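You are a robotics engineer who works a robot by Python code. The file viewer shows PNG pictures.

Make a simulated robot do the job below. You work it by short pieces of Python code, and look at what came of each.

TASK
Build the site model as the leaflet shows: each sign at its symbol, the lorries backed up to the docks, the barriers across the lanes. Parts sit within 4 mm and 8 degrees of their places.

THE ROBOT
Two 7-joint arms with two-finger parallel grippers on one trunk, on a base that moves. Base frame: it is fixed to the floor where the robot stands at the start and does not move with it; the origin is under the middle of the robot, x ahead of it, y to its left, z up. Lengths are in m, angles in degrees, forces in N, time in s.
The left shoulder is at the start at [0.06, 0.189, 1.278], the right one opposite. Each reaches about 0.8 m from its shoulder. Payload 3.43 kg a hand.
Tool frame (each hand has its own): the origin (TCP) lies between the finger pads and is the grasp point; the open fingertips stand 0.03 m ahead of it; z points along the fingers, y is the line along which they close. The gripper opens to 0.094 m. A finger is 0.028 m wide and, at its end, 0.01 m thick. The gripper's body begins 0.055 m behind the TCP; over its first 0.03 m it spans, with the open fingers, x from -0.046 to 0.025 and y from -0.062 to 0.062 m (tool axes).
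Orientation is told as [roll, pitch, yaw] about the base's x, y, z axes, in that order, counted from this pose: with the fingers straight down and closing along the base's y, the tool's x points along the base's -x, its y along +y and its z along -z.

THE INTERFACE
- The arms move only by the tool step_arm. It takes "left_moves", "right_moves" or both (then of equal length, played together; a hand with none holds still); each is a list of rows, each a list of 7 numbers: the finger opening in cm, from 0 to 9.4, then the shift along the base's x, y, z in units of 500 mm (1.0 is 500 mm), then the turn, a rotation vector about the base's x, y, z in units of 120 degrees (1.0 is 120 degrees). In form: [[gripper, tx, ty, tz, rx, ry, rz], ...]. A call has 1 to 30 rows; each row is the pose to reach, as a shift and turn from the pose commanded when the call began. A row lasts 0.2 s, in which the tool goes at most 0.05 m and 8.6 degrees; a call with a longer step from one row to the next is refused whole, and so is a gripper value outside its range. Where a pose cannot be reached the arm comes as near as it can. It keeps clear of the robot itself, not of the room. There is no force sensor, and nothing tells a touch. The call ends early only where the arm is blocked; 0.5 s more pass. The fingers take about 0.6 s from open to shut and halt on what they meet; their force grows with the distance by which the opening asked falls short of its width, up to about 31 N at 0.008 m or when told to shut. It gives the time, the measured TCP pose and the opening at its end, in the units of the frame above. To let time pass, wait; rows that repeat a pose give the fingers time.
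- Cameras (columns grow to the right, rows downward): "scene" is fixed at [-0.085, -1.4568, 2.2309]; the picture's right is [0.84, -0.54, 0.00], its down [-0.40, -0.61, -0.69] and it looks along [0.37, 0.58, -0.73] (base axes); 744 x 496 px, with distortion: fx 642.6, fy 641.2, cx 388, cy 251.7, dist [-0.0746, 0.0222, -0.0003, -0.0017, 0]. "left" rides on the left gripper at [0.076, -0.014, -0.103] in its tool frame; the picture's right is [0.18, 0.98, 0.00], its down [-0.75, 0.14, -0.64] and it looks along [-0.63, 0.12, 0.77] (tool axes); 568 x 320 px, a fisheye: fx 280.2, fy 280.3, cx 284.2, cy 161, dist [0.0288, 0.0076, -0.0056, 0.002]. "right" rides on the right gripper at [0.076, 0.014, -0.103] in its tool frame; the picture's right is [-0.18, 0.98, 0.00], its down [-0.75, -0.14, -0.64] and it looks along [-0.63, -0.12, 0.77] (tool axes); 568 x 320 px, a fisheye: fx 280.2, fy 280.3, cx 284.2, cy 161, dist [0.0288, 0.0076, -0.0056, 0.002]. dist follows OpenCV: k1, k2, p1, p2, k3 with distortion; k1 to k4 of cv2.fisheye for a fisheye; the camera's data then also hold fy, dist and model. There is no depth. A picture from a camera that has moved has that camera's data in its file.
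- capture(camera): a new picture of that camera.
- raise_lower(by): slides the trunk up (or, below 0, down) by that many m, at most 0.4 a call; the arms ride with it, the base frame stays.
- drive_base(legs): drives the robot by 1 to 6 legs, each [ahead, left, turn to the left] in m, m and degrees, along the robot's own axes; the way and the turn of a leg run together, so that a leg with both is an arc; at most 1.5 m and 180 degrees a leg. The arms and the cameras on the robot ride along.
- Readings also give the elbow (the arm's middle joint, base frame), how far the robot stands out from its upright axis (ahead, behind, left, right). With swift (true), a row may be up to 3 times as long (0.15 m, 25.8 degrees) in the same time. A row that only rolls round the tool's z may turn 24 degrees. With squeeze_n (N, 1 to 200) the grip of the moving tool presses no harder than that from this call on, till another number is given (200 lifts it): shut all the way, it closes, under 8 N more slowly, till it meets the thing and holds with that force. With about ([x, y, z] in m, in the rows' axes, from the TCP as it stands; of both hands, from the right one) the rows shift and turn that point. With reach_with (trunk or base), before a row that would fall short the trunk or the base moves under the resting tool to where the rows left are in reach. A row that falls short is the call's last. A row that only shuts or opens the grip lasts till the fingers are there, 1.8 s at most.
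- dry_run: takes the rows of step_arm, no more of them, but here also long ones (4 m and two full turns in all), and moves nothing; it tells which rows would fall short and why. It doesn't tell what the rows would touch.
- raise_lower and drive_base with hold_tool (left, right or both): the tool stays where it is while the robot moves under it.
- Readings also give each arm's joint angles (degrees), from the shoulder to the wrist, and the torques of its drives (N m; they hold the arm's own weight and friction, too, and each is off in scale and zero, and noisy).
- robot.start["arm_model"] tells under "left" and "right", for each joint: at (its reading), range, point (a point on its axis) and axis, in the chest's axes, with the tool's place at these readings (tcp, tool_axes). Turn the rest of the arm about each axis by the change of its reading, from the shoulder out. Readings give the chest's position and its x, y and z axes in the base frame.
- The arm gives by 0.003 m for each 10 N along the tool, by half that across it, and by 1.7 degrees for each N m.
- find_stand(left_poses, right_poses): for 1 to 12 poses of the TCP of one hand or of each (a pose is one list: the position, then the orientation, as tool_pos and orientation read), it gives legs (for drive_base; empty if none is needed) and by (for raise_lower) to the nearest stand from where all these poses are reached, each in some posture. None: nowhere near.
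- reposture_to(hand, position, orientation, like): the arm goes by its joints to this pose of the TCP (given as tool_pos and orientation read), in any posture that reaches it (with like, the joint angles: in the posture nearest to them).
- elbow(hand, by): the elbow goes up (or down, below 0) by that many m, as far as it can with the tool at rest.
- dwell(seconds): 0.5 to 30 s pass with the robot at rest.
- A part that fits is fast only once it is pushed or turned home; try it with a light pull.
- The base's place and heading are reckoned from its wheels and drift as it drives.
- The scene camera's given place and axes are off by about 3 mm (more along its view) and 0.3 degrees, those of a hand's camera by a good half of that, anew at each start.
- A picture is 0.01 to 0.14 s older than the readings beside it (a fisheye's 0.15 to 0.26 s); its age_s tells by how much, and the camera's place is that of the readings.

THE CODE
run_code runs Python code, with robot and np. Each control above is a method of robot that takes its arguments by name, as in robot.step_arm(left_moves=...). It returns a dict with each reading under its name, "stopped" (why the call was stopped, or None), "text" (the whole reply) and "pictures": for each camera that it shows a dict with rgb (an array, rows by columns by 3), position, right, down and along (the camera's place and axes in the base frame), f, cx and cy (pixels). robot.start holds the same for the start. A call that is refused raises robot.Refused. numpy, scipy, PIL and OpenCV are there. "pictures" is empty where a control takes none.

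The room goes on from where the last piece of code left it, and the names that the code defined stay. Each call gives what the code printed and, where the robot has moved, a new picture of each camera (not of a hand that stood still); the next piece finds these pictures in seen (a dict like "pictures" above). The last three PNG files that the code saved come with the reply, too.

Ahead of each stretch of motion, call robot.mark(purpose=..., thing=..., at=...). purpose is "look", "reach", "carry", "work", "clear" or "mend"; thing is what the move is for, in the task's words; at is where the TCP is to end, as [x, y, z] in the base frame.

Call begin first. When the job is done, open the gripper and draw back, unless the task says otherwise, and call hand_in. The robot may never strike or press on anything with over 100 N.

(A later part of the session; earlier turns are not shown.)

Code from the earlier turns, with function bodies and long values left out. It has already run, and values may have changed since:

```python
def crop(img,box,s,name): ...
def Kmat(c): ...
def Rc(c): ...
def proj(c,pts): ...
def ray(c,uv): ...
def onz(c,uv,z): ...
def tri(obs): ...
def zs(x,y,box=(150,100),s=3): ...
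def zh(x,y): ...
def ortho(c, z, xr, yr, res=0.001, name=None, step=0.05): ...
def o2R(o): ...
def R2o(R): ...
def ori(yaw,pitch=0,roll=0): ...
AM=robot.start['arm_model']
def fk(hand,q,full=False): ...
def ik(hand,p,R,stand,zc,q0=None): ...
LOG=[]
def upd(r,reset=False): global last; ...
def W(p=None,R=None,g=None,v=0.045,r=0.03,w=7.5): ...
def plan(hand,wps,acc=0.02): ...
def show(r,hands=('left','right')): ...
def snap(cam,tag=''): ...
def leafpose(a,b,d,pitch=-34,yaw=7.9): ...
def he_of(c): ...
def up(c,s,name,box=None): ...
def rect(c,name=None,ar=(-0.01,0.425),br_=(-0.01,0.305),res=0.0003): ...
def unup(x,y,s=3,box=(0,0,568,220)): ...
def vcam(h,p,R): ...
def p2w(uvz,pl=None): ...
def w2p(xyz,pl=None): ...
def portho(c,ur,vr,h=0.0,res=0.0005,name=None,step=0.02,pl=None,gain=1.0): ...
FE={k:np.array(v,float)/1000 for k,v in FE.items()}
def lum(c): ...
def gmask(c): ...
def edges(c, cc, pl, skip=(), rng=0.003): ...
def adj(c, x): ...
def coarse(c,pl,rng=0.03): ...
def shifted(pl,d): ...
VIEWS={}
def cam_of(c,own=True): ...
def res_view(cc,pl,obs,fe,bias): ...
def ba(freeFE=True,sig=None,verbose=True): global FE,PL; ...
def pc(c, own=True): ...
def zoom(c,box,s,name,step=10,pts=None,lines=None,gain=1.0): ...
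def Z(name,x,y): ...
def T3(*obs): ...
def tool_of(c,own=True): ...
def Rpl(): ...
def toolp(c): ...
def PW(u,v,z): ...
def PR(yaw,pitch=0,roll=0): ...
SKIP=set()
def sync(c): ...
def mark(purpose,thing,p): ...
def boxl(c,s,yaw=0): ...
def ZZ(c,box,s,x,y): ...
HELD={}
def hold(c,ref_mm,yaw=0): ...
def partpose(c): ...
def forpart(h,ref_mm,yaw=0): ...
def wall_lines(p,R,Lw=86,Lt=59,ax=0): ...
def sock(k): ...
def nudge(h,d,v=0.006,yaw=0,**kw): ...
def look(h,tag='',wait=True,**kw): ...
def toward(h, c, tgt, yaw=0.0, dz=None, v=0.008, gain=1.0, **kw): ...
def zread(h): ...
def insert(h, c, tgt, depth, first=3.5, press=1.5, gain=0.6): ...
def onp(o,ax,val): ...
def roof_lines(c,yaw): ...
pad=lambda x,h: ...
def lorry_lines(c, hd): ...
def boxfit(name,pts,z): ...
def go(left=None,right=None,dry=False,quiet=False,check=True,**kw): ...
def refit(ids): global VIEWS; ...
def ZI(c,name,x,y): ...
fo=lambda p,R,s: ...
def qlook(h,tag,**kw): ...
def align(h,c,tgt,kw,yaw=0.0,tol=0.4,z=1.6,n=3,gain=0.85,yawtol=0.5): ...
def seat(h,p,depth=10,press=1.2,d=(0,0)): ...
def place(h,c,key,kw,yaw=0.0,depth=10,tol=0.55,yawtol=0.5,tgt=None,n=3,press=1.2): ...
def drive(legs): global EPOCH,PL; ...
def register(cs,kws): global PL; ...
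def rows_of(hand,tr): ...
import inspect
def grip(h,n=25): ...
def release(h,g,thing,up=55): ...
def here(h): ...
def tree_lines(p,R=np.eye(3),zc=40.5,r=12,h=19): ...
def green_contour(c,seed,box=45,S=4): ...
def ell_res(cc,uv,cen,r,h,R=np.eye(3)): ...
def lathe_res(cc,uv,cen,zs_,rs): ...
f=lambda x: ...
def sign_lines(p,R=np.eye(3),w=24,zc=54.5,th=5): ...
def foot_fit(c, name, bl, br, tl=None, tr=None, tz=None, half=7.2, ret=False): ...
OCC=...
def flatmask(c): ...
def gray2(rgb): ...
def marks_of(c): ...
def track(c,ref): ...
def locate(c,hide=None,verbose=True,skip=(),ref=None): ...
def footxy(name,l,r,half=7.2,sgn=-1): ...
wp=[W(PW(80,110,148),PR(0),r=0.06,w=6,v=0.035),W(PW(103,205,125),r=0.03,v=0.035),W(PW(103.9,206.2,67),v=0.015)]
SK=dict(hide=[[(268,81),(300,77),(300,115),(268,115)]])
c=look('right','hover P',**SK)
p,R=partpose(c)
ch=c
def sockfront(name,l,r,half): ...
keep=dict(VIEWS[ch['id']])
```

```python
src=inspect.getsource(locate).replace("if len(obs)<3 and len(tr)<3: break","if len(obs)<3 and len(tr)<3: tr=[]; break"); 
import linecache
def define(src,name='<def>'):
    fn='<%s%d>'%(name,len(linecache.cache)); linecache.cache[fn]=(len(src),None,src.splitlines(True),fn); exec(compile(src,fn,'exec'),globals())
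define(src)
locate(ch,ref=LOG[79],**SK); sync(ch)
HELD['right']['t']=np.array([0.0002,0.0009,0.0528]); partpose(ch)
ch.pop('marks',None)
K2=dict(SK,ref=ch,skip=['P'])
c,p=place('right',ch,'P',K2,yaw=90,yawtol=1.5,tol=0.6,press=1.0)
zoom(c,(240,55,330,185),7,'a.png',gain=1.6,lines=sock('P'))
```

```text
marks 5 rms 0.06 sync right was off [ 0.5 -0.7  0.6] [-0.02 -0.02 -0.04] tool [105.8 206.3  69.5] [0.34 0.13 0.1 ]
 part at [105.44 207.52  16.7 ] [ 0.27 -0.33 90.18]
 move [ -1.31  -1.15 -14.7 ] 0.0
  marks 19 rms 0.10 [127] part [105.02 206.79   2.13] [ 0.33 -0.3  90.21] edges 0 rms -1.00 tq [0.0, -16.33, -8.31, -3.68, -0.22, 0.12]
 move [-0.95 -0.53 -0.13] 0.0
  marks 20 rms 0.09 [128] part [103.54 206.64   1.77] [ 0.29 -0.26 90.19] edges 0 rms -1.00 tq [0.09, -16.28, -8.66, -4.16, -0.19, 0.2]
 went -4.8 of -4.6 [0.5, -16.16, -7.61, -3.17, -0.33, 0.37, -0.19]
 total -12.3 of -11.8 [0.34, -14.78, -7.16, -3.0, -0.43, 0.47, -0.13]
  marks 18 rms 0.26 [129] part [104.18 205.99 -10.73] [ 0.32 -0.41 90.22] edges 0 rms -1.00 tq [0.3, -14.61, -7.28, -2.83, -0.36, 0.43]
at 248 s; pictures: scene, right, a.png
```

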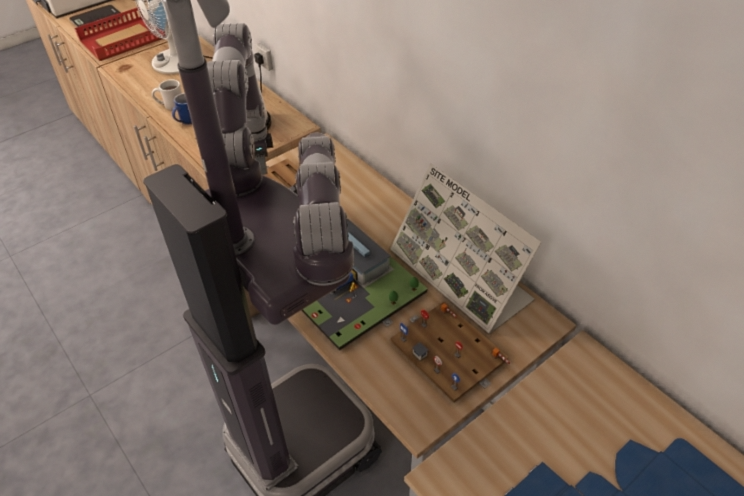

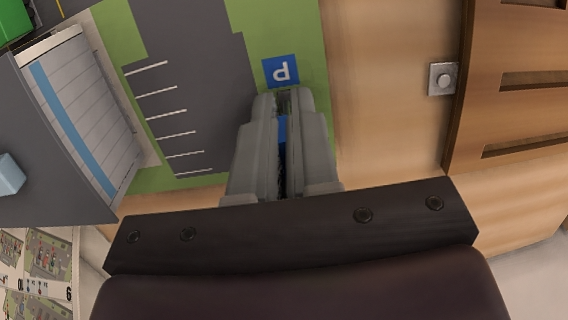

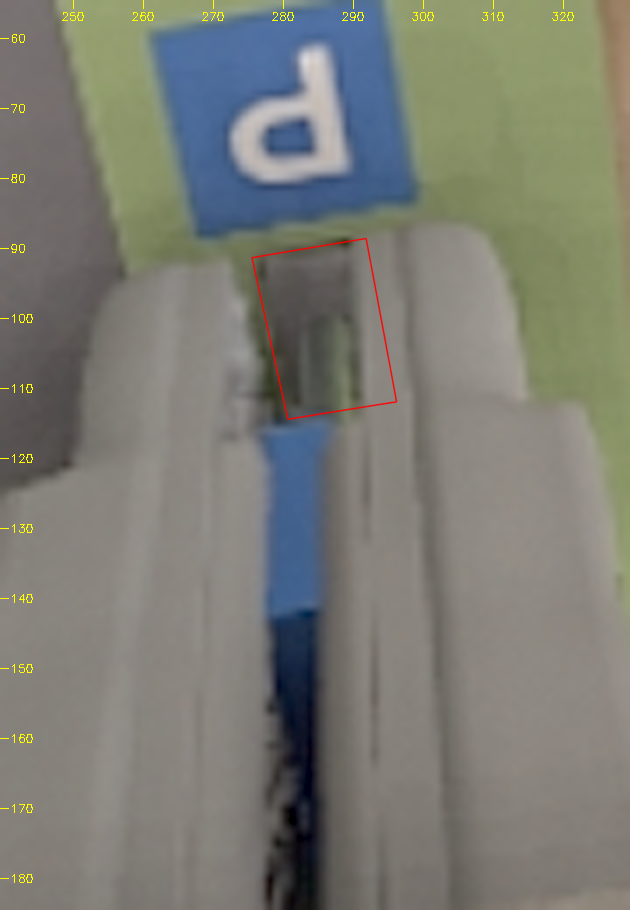

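```python
SKIP.add('P'); OCC.append(((103.9,206.2,30),(26,10,62)))
release('right',2.4,'parking sign')
a=here('right')
mark('reach','pedestrian crossing sign',PW(-10,-319,44))
r=go(right=[W(PW(a[0],a[1],70),v=0.02,r=0),W(PW(a[0],a[1],124),v=0.035,r=0.022),W(PW(55,-110,128),PR(-45),r=0.08,w=7,v=0.042),W(PW(-10,-319,116),PR(-90),g=3.0,r=0.018,w=7,v=0.038),W(PW(-10,-319,92),v=0.02)])
c=look('right','zebra hover'); cb=c
zoom(c,(240,30,340,150),8,'a.png',gain=1.5,lines=sign_lines((-10,-319,-9.5)))
zoom(c,(240,30,340,150),8,'b.png',gain=1.5)
```

```text
released 0.024
right pos [0.5231, -0.6212, 0.9064] ori [-0.3, -0.1, -82.7] w 0.0293 err mm [0.1 0.9 0.7] deg [-0.1  0.3  0.1] q [24.3, 44.3, 40.9, 119.3, 0.1, -24.2, 66.0] tq [-0.13, -7.93, -3.04, 1.78, -0.22, 0.03, -0.16]
t 253.7 stopped None chest [0.2566, -0.3869, 1.2799]
 sync right was off [0.9 1.3 0.1] [-0.09  0.27  0.09] tool [  -9.1 -317.7   92.1] [ -0.27  -0.09 -89.91]
  read [  -9.8 -318.    92.7] tq [0.0, -8.82, -2.99, 1.65, -0.25, 0.15, -0.12] w 0.0293
at 254 s; pictures: scene, right, a.png, b.png
```

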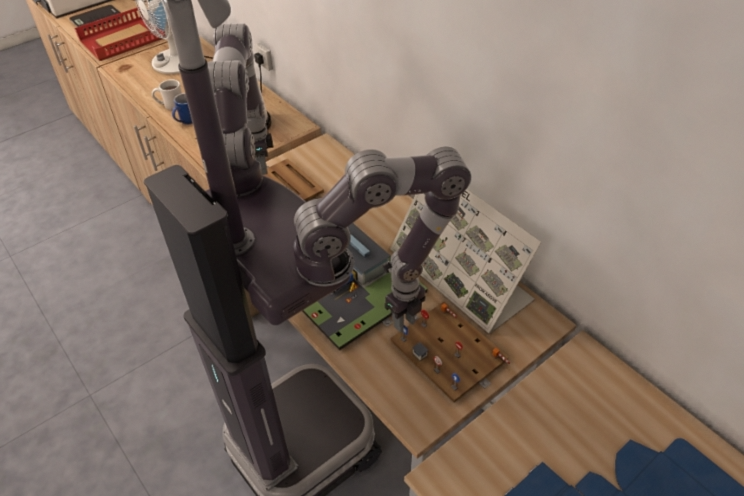

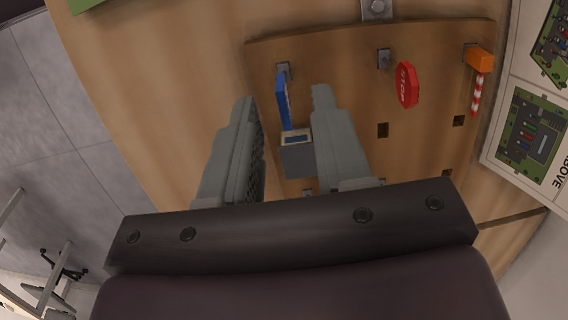

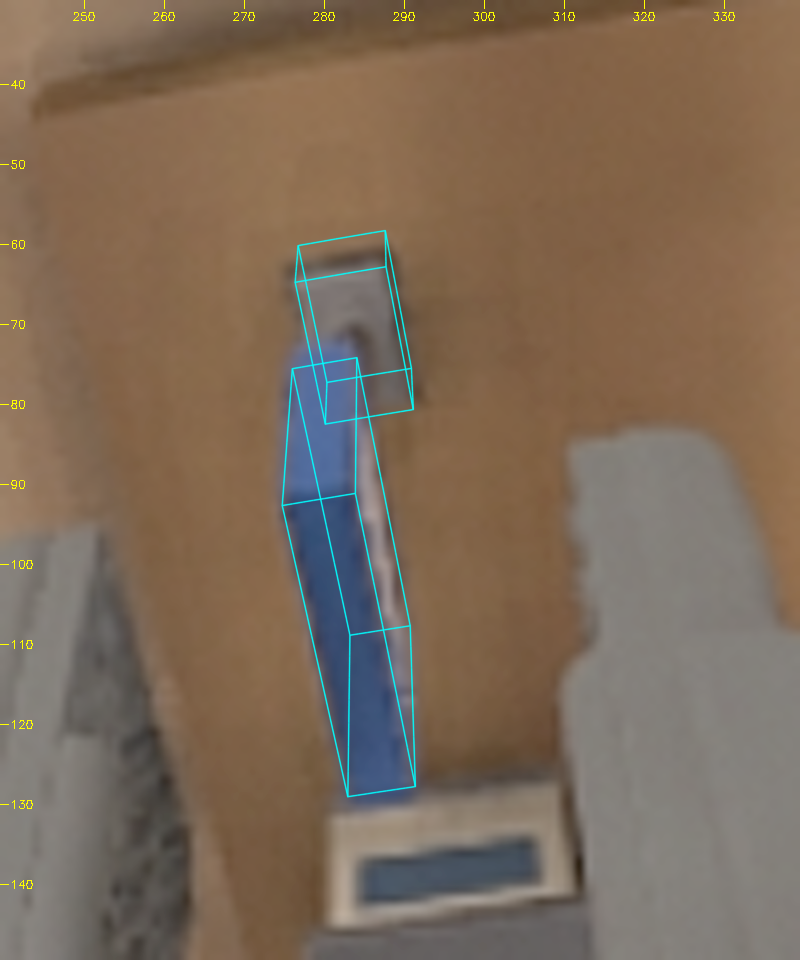

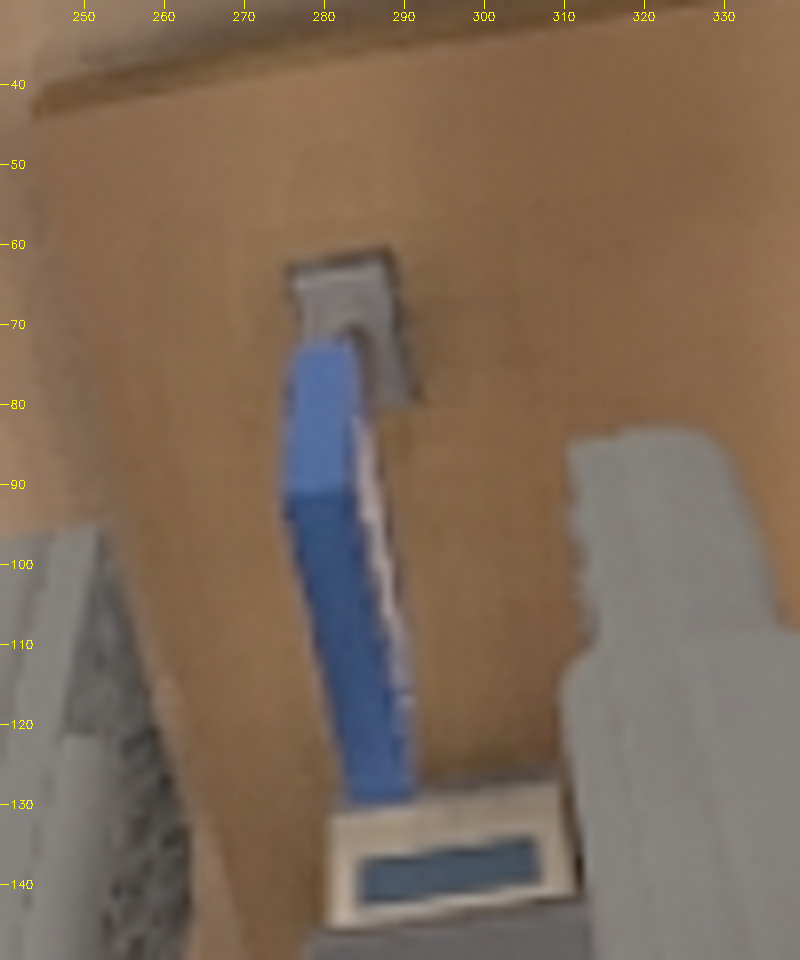

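```python
f_=footxy('b.png',(293,278),(385,264))
r=go(right=[W(PW(f_[0],f_[1],72),PR(-90),v=0.02,r=0.008),W(PW(f_[0],f_[1],43.5),g=2.2,v=0.012)])
c=look('right','zebra around'); cb=c
zoom(c,(240,60,340,190),7,'c.png',gain=1.5)
e=toolp(c)[0]*1000-np.r_[f_,43.5]
assert abs(e[0])<1.6 and abs(e[1])<3, e
grip('right',20)
assert 0.003<last['right_width']<0.012
q,Rq=toolp(cb); hold(cb,(q[0]*1000+0.6,f_[1],-9.5),0)
a=here('right')
mark('carry','pedestrian crossing sign',PW(-21.1,119.2,43))
wp=[W(PW(a[0],a[1],62),v=0.01,r=0.0),W(PW(a[0],a[1],130),v=0.035,r=0.025),W(PW(30,-190,136),PR(-62),r=0.06,w=7,v=0.035),W(PW(10,0,132),PR(-15),r=0.06,w=7,v=0.035),W(PW(-21.1,119.2,120),PR(0),r=0.03,w=7,v=0.038),W(PW(-21.1,119.2,67),v=0.015)]
r=go(right=wp)
SK=dict(hide=[[(268,81),(300,77),(300,115),(268,115)]])
c=look('right','hover zebra',**SK); p,R=partpose(c); ch=c
zoom(c,(240,45,330,175),7,'a.png',gain=1.6,lines=sign_lines(p,R)[:6]+sock('dock'))
zoom(c,(255,60,310,115),16,'b.png',gain=1.6)
```

```text
foot front [ -14.25 -311.48] [  -5.87 -311.65] centre [ -10.1 -318.8]
right pos [0.5218, -0.6239, 0.8571] ori [-0.3, 0.0, -82.7] w 0.0225 err mm [-1.2 -2.  -0.1] deg [-0.   0.3  0.1] q [25.2, 54.2, 42.9, 110.0, 0.0, -26.9, 65.3] tq [-0.38, -9.11, -2.16, 2.01, -0.26, 0.07, -0.16]
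t 255.4 stopped None chest [0.2567, -0.3869, 1.2799]
 sync right was off [-0.7 -1.3  0.5] [0.01 0.33 0.05] tool [ -10.7 -320.    44. ] [ -0.33   0.01 -89.95]
  read [ -11.6 -320.6   43.9] tq [0.09, -9.01, -2.8, 2.08, -0.23, 0.14, -0.09] w 0.0225
 grip None w 0.008 t 257.0
 held at [ 1.2  0.9 53.5] [-0.33 -0.01  0.05]
right pos [0.4552, -0.1883, 0.8778] ori [0.1, 0.2, 7.1] w 0.008 err mm [-2.2  0.4 -2.9] deg [ 0.1  0.2 -0.1] q [-65.2, 59.3, 24.1, 83.7, 0.9, 12.8, 64.9] tq [0.17, -13.45, -6.41, -1.49, -0.17, 0.06, -0.17]
t 261.8 stopped None chest [0.2559, -0.3848, 1.276]
 locate 132 3 ['speed'] rms 0.02 [-1.6 -1.2  0.2] [ 0.03 -0.04 -0.04]
 sync right was off [-1.9 -0.9 -1.3] [0.06 0.09 0.  ] tool [-23.  118.3  65.7] [0.06 0.09 0.  ]
  read [-23.3 119.7  64.5] tq [0.14, -13.23, -6.47, -1.56, -0.22, 0.17, -0.2] w 0.008
 part at [-24.37 119.31  12.22] [ 0.08 -0.39 89.95]
at 262 s; pictures: scene, right, c.png, a.png, b.png
```

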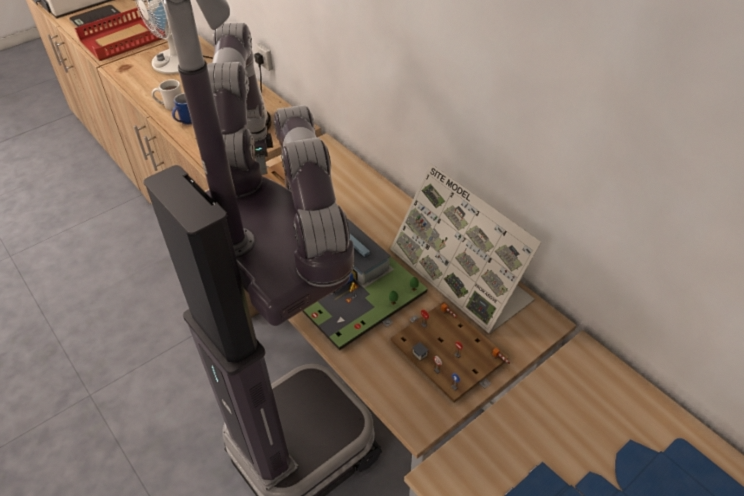

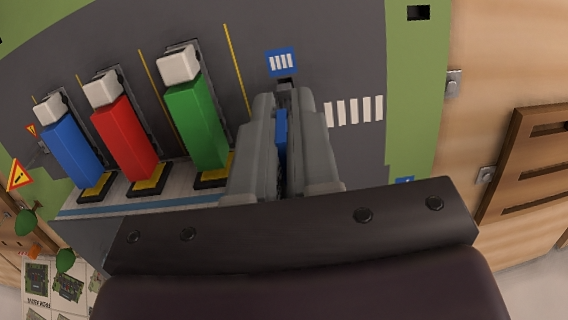

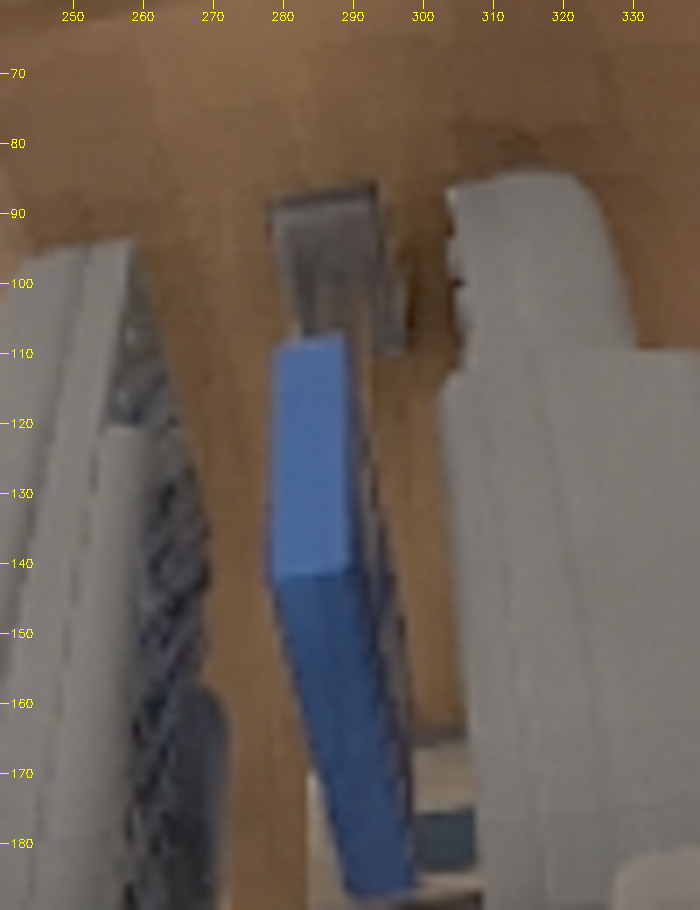

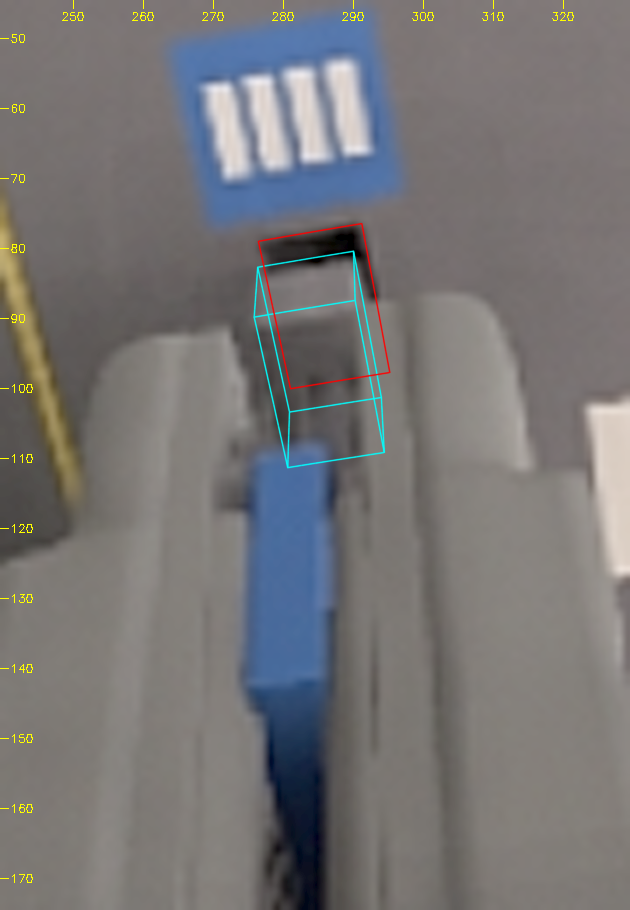

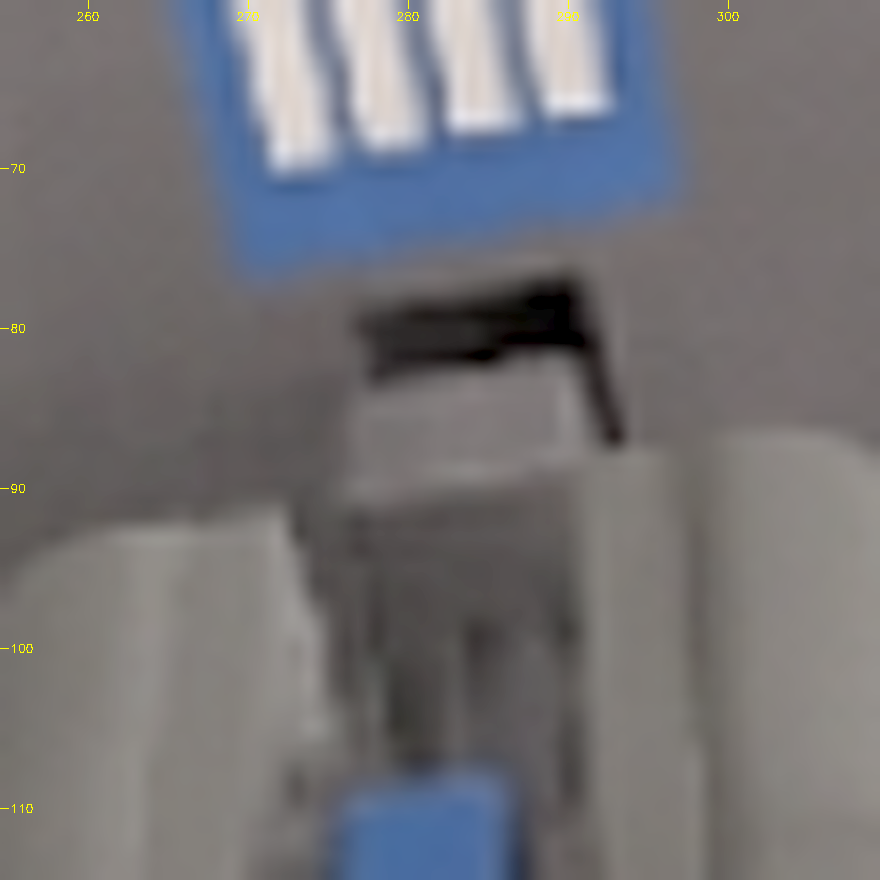

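```python
locate(ch,ref=LOG[79],**SK); sync(ch)
a,b=sockfront('b.png',(346,307),(578,269),7.8)
t=foot_fit(ch,'b.png',(352,388),(573,350),(342,508),(570,474))
assert abs((a[0]+b[0])/2+28.9)<0.6 and abs((a[1]+b[1])/2-119.2)<0.6
HELD['right']['t']=t; partpose(ch)
K2=dict(SK,ref=ch,skip=['dock'])
c,p=place('right',ch,'dock',K2,yaw=90,yawtol=1.5,tol=0.6,press=1.0)
zoom(c,(240,55,330,185),7,'a.png',gain=1.6,lines=sock('dock'))
```

```text
marks 14 rms 0.08 locate 132 3 ['speed'] rms 0.07 [-1.7 -1.3 -0.1] [-0.01 -0.07  0.04]
 sync right was off [-0.2 -0.1  0.2] [ 0.03 -0.04 -0.07] tool [-23.3 118.2  65.9] [ 0.09  0.05 -0.07]
 socket front [-29.21 114.18] [-29.12 123.59] width 9.4
 tool-frame corners [[7.72, -3.26, 53.5], [7.75, 5.14, 53.5], [7.54, -3.43, 43.5], [7.37, 4.77, 43.5]]
 t [ 0.39  0.81 53.5 ] was [ 1.25  0.91 53.5 ]
 part at [-23.7  119.12  12.39] [ 0.04 -0.41 89.87]
 move [  2.21   0.07 -10.39] 0.0
 [133] part [-20.2  122.27   2.56] [-0.15 -0.58 89.94] edges 0 rms -1.00 tq [-0.34, -13.22, -6.55, -1.7, -0.2, 0.12]
 move [-0.86 -2.91 -0.56] 0.0
  marks 13 rms 0.07 [134] part [-21.82 116.93   1.01] [ 0.04 -0.38 89.86] edges 3 rms 0.04 tq [-0.18, -13.11, -6.35, -1.75, -0.2, 0.16]
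 move [0.62 1.93 0.19] 0.0
  marks 4 rms 0.62 [135] part [-21.26 122.19   2.44] [ 0.04 -0.53 89.88] edges 0 rms -1.00 tq [-0.25, -13.03, -6.41, -1.72, -0.25, 0.13]
 went -5.6 of -5.2 [0.59, -12.23, -4.55, -0.22, -0.24, 0.75, -0.13]
 total -10.8 of -12.4 [0.47, -9.12, -3.66, 0.04, -0.35, 0.72, -0.14]
 [136] part [-20.6  120.82  -9.25] [-0.01 -0.72 89.99] edges 0 rms -1.00 tq [0.58, -9.5, -3.75, 0.4, -0.3, 0.86]
at 267 s; pictures: scene, right, a.png
```

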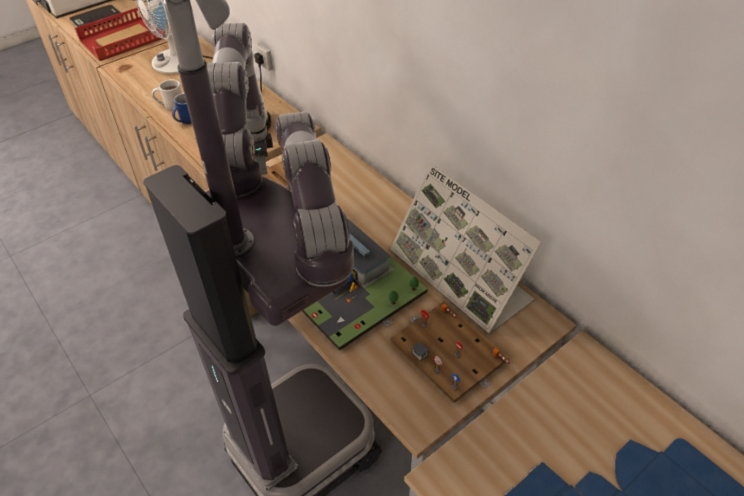

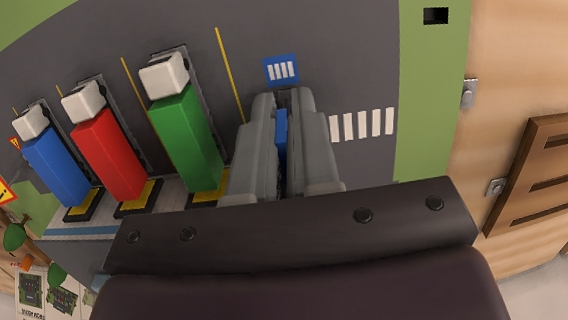

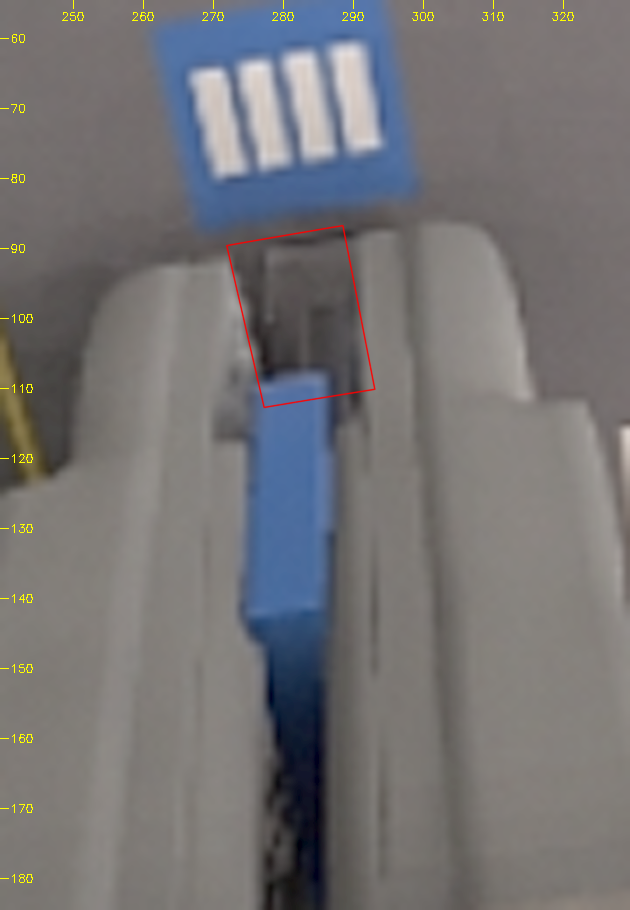

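```python
define('''
def coarse_ref(c,ref,x0):
    # shift of the camera (in the plate's plane) that best lays the reference on this picture
    VIEWS[c['id']]=dict(x=x0,obs=[]); cc=pc(c); o=cc['position']
    ur=(o[0]-0.14,o[0]+0.14); vr=(o[1]-0.16,o[1]+0.16); res=0.001
    us=np.arange(ur[0],ur[1],res); vs=np.arange(vr[0],vr[1],res); U,V=np.meshgrid(us,vs,indexing='ij'); P=np.c_[U.ravel(),V.ravel(),np.zeros(U.size)]
    ims=[]
    for k in (ref,c):
        uv=proj(pc(k),P).astype(np.float32).reshape(*U.shape,2); m=flatmask(k)[0]
        g=cv2.remap(k['rgb'],uv[...,0],uv[...,1],cv2.INTER_LINEAR).astype(np.float32); m=cv2.erode(cv2.remap(m,uv[...,0],uv[...,1],cv2.INTER_NEAREST),np.ones((7,7),np.uint8)).astype(np.float32)[...,None]
        hp=cv2.GaussianBlur(g,(0,0),0.8)-cv2.GaussianBlur(g*m,(0,0),5)/(cv2.GaussianBlur(m,(0,0),5)[...,None]+1e-3); ims.append((hp*m).astype(np.float32))
    n=6; r=cv2.matchTemplate(ims[1],ims[0][n:-n,n:-n],cv2.TM_CCORR_NORMED); i,j=np.unravel_index(r.argmax(),r.shape)
    if r.max()<0.4: return x0
    d=-np.array([i-n,j-n,0.])*res; x=x0.copy(); x[:3]+=Rc(cc)@d; return x
''')
src=inspect.getsource(locate).replace("    for it in range(3):\n","    if ref is not None: x=coarse_ref(c,ref,x)\n    for it in range(3):\n"); define(src)
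for i in (133,134,135,136):
    locate(LOG[i],**K2); partpose(LOG[i])
sync(LOG[136])
zoom(LOG[136],(240,55,330,185),7,'a.png',gain=1.6,lines=sock('dock'))
```

```text
marks 14 rms 0.06 locate 133 3 ['speed'] rms 0.03 [-2.3 -0.4  0.5] [ 0.05 -0.14 -0.05]
 part at [-20.77 119.62   1.82] [-0.07 -0.45 89.89]
  marks 13 rms 0.07 locate 134 3 ['speed'] rms 0.04 [-2.   0.1 -0.8] [ 0.   -0.05  0.01]
 part at [-21.84 116.93   1.02] [ 0.04 -0.38 89.85]
  marks 14 rms 0.07 locate 135 3 ['speed'] rms 0.08 [-2.6 -0.7  1.3] [-0.02 -0.1   0.01]
 part at [-20.65 118.41   0.71] [ 0.01 -0.42 89.91]
  marks 11 rms 0.05 locate 136 4 ['speed'] rms 0.11 [-2.3 -0.4  0.7] [ 0.01 -0.05  0.09]
 part at [-20.92 118.5  -10.03] [-0.   -0.74 89.89]
 sync right was off [-0.3 -2.3 -0.8] [ 0.02  0.01 -0.1 ] tool [-20.5 117.3  43.5] [ 0.42  0.01 -0.06]
at 267 s; pictures: a.png
```

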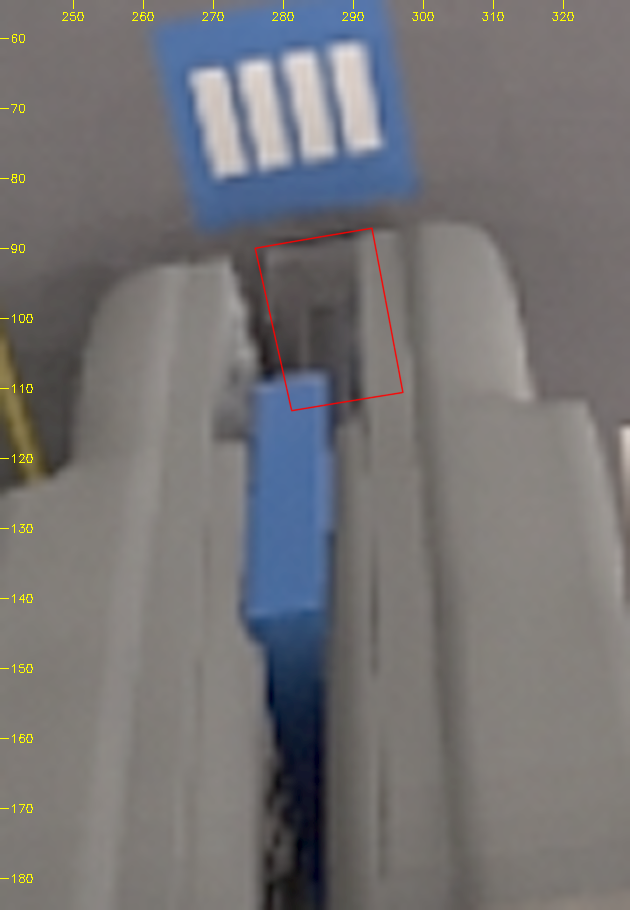

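```python
SKIP.add('dock'); OCC.append(((-21.1,119.2,30),(28,10,62)))
release('right',2.4,'pedestrian crossing sign',up=80)
a=here('right')
r=go(right=[W(PW(a[0],a[1],70),v=0.02,r=0),W(PW(a[0],a[1],122),v=0.035,g=3.0)])
mark('reach','stop sign',PW(65,-319,44))
drive([[-0.118,-0.016,0]])
r=robot.dwell(seconds=0.5); upd(r,True)
cR=snap('right','C'); cL=snap('left','C')
register([cR,cL],[{},{}])
print('shoulder',w2p(np.array(last['chest position'])+np.array(last['chest axes']).T@np.array(AM['right']['point'][1]))[0]*1000)
zoom(cR,(0,0,568,320),2,'a.png',step=40,gain=1.3,lines=sum([sock(k) for k in FE if k not in SKIP],[]))
```

```text
released 0.0241
right pos [0.455, -0.1912, 0.9345] ori [0.2, 0.0, 7.2] w 0.0301 err mm [-3.3 -0.7 -1.2] deg [-0.2 -0.   0.1] q [-65.2, 49.3, 24.3, 90.7, 0.1, 15.6, 65.6] tq [-0.32, -12.39, -6.77, -1.98, -0.33, 0.22, -0.11]
t 269.9 stopped None chest [0.2552, -0.3845, 1.2754]
None [0.1399, -0.4163, 7.5] [0.1398, -0.4151, 1.2763]
{'o': array([ 0.4909, -0.3043]), 'th': np.float64(7.212304621461007), 'z': np.float64(0.8136666644568646)} [28, 16]
 locate 137 28 ['arrow', 'barL', 'barR', 'gate', 'noentry', 'speed', 'stop'] rms 0.17 [-0.6  0.8  0. ] [ 0.03 -0.    0.01]
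 sync right was off [ 0.6 -0.3 -0.3] [ 0.13  0.07 -0.21] tool [-137.4   99.2  121.2] [ 0.03 -0.03 -0.23]
 locate 138 16 ['arrow', 'barL', 'gate', 'speed'] rms 0.07 [ 0.5 -0.8 -0. ] [ 0.03 -0.01  0.02]
 sync left was off [0.7 0.3 0.1] [-0.13 -0.11 -0.01] tool [-93.4 394.3 146.2] [ -0.17  -0.06 -25.42]
shoulder [-300.1692 -252.546   462.1904]
at 272 s; pictures: scene, right, left, a.png
```

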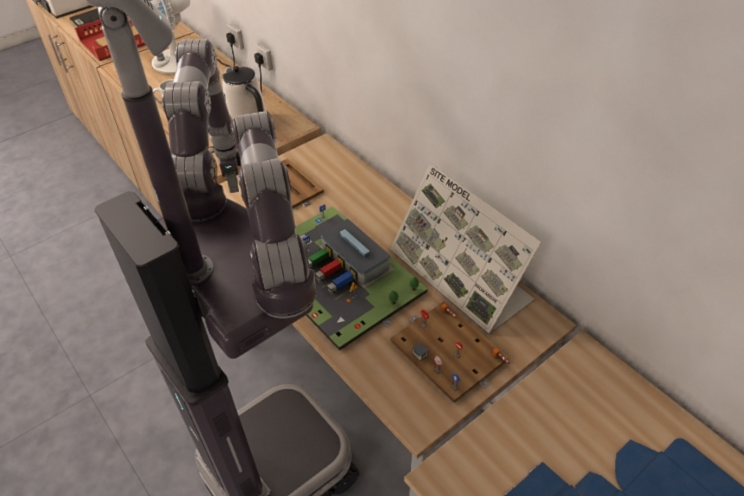

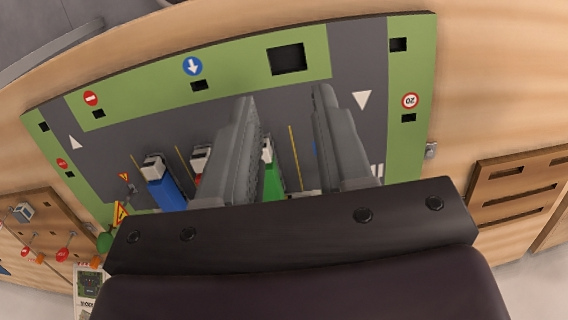

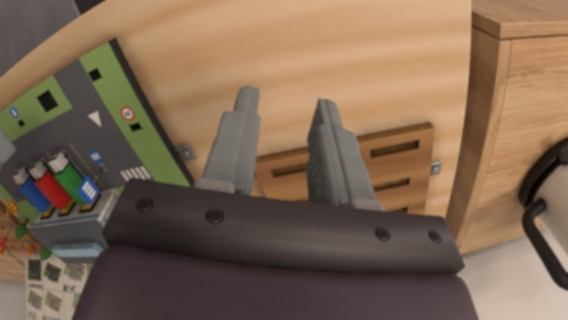

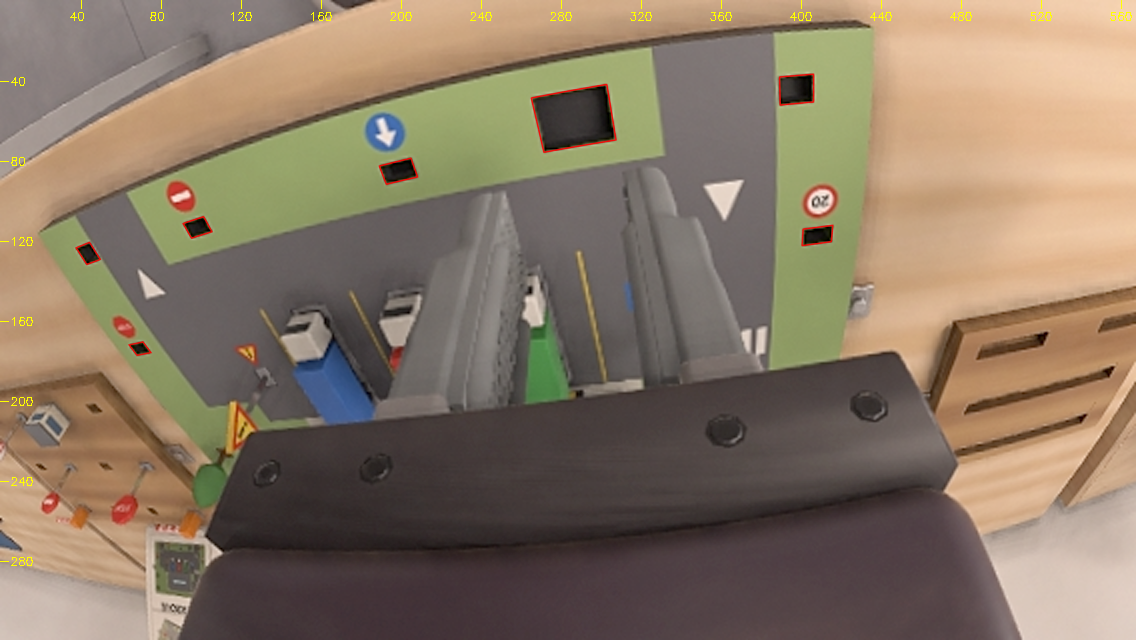

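```python
cC=cR
def hover_tray(u,v,tag,yaw=-90,g=3.0,via=(),z=92,zt=118,lines=None):
    r=go(right=list(via)+[W(PW(u,v,zt),PR(yaw),g=g,r=0.018,w=7,v=0.042),W(PW(u,v,z),v=0.02)])
    c=look('right',tag)
    zoom(c,(240,30,340,150),8,'b.png',gain=1.5,lines=lines)
    return c
mark('reach','stop sign',PW(65,-319,44))
cb=hover_tray(65,-319,'stop hover')
```

```text
right pos [0.5947, -0.6113, 0.9053] ori [0.1, -0.1, -82.5] w 0.0301 err mm [-0.8  1.3 -0.4] deg [-0.1 -0.1  0.3] q [9.8, 49.2, 30.6, 89.2, -0.2, 10.8, 80.5] tq [-0.16, -12.36, -6.5, -1.18, -0.32, 0.21, -0.1]
t 275.7 stopped None chest [0.1437, -0.416, 1.2722]
 sync right was off [ 1.1  1.2 -0.4] [-0.2  -0.01  0.14] tool [  66.1 -317.8   91.6] [  0.01  -0.2  -89.86]
  read [  65.  -318.2   92.2] tq [-0.14, -12.43, -6.06, -1.45, -0.25, 0.09, -0.12] w 0.0301
at 276 s; pictures: scene, right, b.png
```

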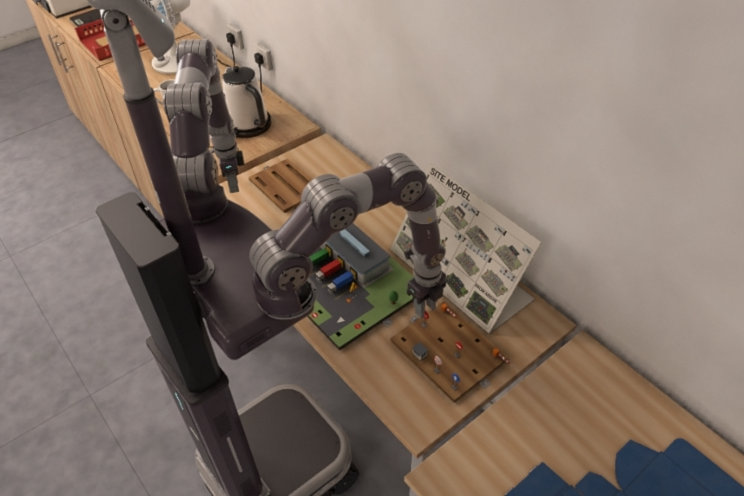

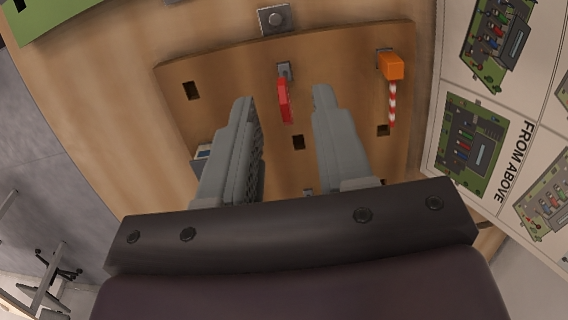

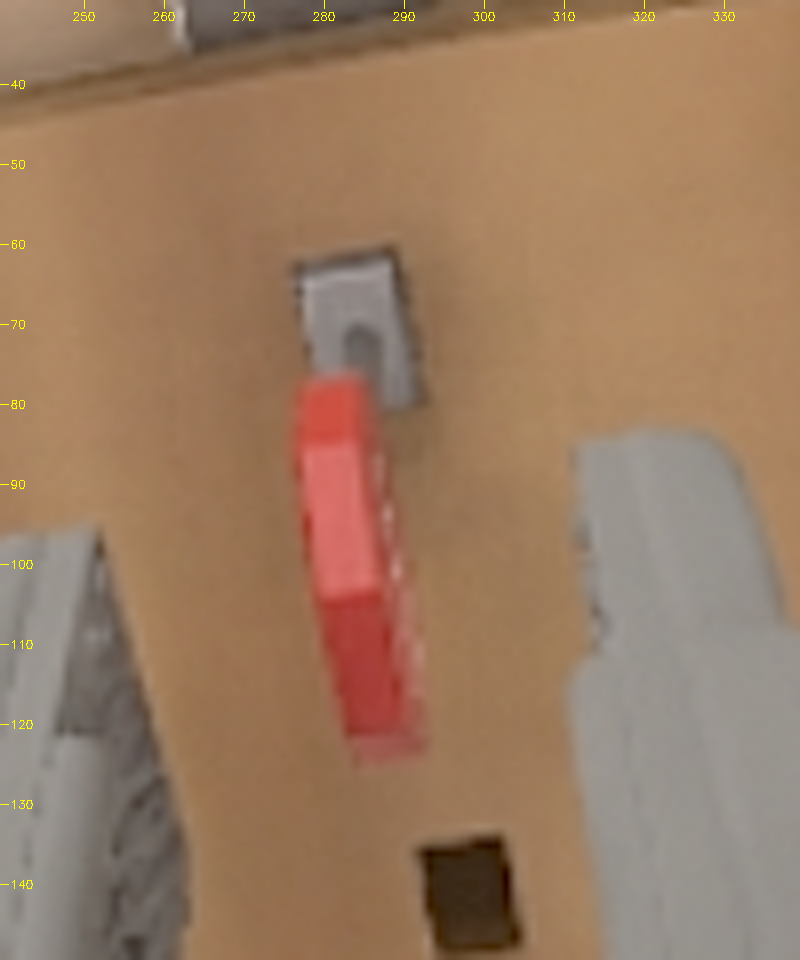

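```python
def take_sign(f_,tag,yaw=-90):
    r=go(right=[W(PW(f_[0],f_[1],72),PR(yaw),v=0.02,r=0.008),W(PW(f_[0],f_[1],43.5),g=2.2,v=0.012)])
    c=look('right',tag+' around')
    zoom(c,(240,60,340,190),7,'c.png',gain=1.5)
    e=toolp(c)[0]*1000-np.r_[f_,43.5]
    assert abs(e[0])<1.8 and abs(e[1])<3, e
    grip('right',20)
    assert 0.003<last['right_width']<0.012
    q,Rq=toolp(c); hold(c,(q[0]*1000+0.7,f_[1],-9.5),0); return c
def hover_look(key,tag,ref,lines=sign_lines):
    SK=dict(hide=[[(268,81),(300,77),(300,115),(268,115)]])
    c=look('right',tag,ref=ref,**SK); p,R=partpose(c)
    zoom(c,(240,45,330,175),7,'a.png',gain=1.6,lines=lines(p,R)[:6]+sock(key))
    zoom(c,(255,60,310,115),16,'b.png',gain=1.6); return c
f_=footxy('b.png',(301,277),(392,263))
cb=take_sign(f_,'stop')
a=here('right')
mark('carry','stop sign',PW(-61.1,-206,43))
r=go(right=[W(PW(a[0],a[1],62),v=0.01,r=0.0),W(PW(a[0],a[1],92),v=0.03,r=0.025),W(PW(-61.6,-206,90),PR(-90),r=0.02,v=0.04),W(PW(-61.6,-206,67),v=0.015)])
ch=hover_look('stop','hover stop',LOG[114])
```

```text
foot front [  62.18 -311.62] [  70.44 -311.78] centre [  66.3 -318.9]
right pos [0.5942, -0.6135, 0.8571] ori [-0.1, 0.1, -82.6] w 0.0223 err mm [-2.6 -1.1 -0.1] deg [0.1 0.1 0.2] q [10.4, 57.8, 31.0, 82.8, 1.6, 8.5, 78.2] tq [-0.45, -12.54, -6.11, -1.04, -0.32, 0.11, -0.1]
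t 277.6 stopped None chest [0.1436, -0.4161, 1.2722]
 sync right was off [-2. -1.  2.] [ 0.02 -0.01  0.16] tool [  64.3 -319.9   45.5] [  0.01   0.02 -89.84]
  read [  63.7 -319.7   43.4] tq [-0.15, -12.61, -6.01, -1.22, -0.24, 0.13, -0.16] w 0.0223
Traceback (most recent call last):
  File "code138", line 17, in <module>
    cb=take_sign(f_,'stop')
  File "code138", line 7, in take_sign
    assert abs(e[0])<1.8 and abs(e[1])<3, e
           ^^^^^^^^^^^^^^^^^^^^^^^^^^^^^
AssertionError: [-2.0186 -1.0087  2.0023]
at 278 s; pictures: scene, right, c.png
```

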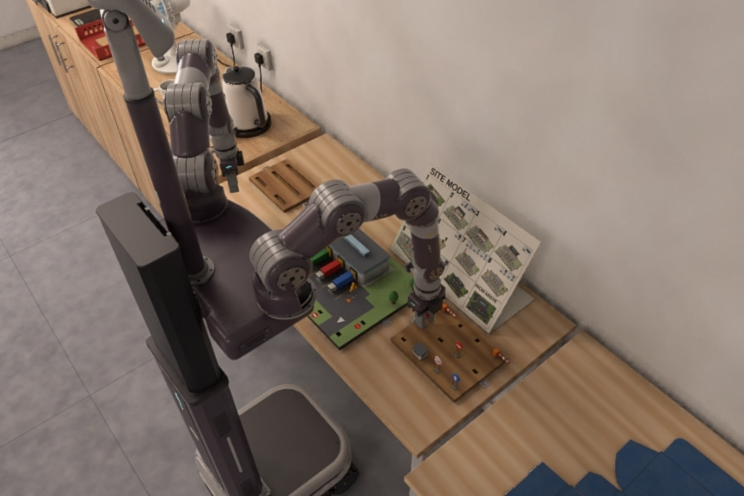

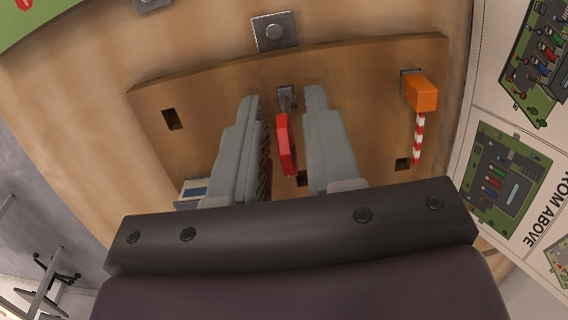

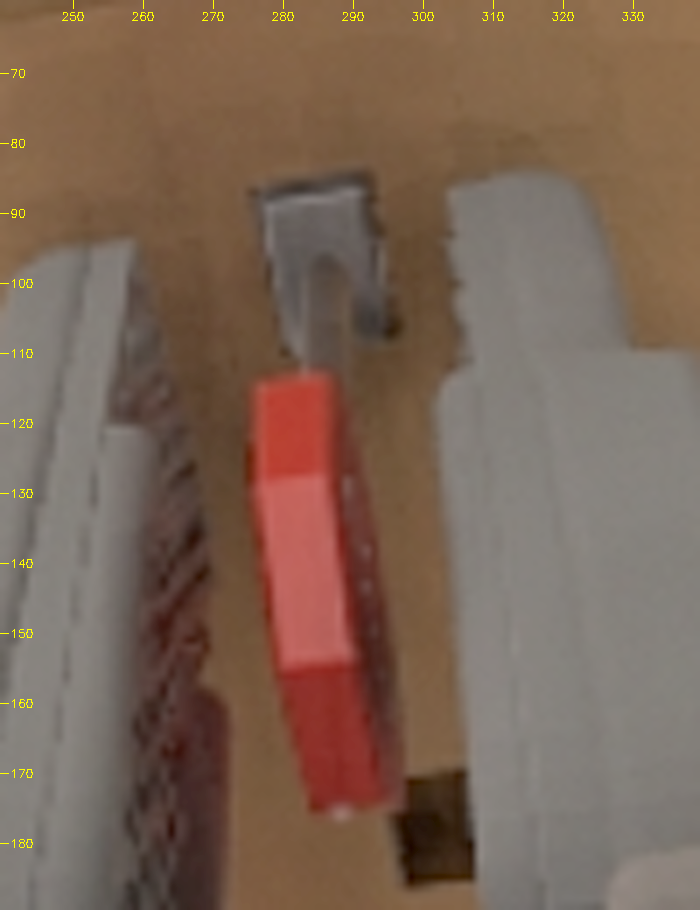

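```python
def take_sign(f_,tag,yaw=-90):
    r=go(right=[W(PW(f_[0],f_[1],72),PR(yaw),v=0.02,r=0.008),W(PW(f_[0],f_[1],43.5),g=2.2,v=0.012)])
    c=look('right',tag+' around')
    zoom(c,(240,60,340,190),7,'c.png',gain=1.5); return c
def grip_sign(c,l,r):
    z=(toolp(c)[0][2]*1000+zread('right'))/2
    q,Rq=toolp(c); cc=pc(c); o=Rq.T@(cc['position']-q)*1000
    P=[]
    for xy in(l,r):
        d=Rq.T@ray(*Z('c.png',*xy))[0]; P.append(o+d*(z-0.3-o[2])/d[2])
    m=np.mean(P,0); print(' foot in tool',np.round(m,2)); assert abs(m[1]-0.7)<1.6
    grip('right',20); assert 0.003<last['right_width']<0.012
    hold(c,(0,0,0),0); HELD['right']['t']=np.array([m[0]-7.2,0.7,z+9.5])/1000; print(HELD['right']['t'])
cb=LOG[-1]
grip_sign(cb,(263,203),(364,190))
a=here('right')
mark('carry','stop sign',PW(-61.1,-206,43))
r=go(right=[W(PW(a[0],a[1],62),v=0.01,r=0.0),W(PW(a[0],a[1],92),v=0.03,r=0.025),W(PW(-61.6,-207,90),PR(-90),r=0.02,v=0.04),W(PW(-61.6,-207,68),v=0.015)])
ch=hover_look('stop','hover stop',LOG[114])
```

```text
foot in tool [ 8.61  1.65 44.17]
 grip None w 0.0079 t 279.6
 held at [320.1 -63.4  45.6] [ 0.01 -0.02  0.16]
[0.0014 0.0007 0.054 ]
right pos [0.4585, -0.5178, 0.8804] ori [0.0, 0.2, -83.2] w 0.0079 err mm [ 2.7 -0.4 -1.3] deg [ 0.2  0.  -0.4] q [-11.0, 37.6, 53.2, 98.8, -1.2, -9.7, 102.9] tq [0.02, -9.08, -4.3, 0.08, -0.3, 0.17, -0.08]
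t 282.0 stopped None chest [0.1427, -0.4166, 1.2679]
  marks 4 rms 0.06 locate 141 5 ['barR', 'stop'] rms 0.23 [-0.3 -0.3  0.4] [ 0.01 -0.01  0.  ]
 sync right was off [ 1.6 -0.3 -0.7] [ 0.08 -0.01 -0.42] tool [ -60.  -207.3   67.3] [  0.01   0.08 -90.42]
  read [ -58.7 -207.8   66.7] tq [-0.11, -9.13, -4.31, 0.29, -0.22, 0.16, -0.13] w 0.0079
 part at [ -59.28 -205.83   13.36] [ 0.06  0.   -0.58]
at 282 s; pictures: scene, right, a.png, b.png
```

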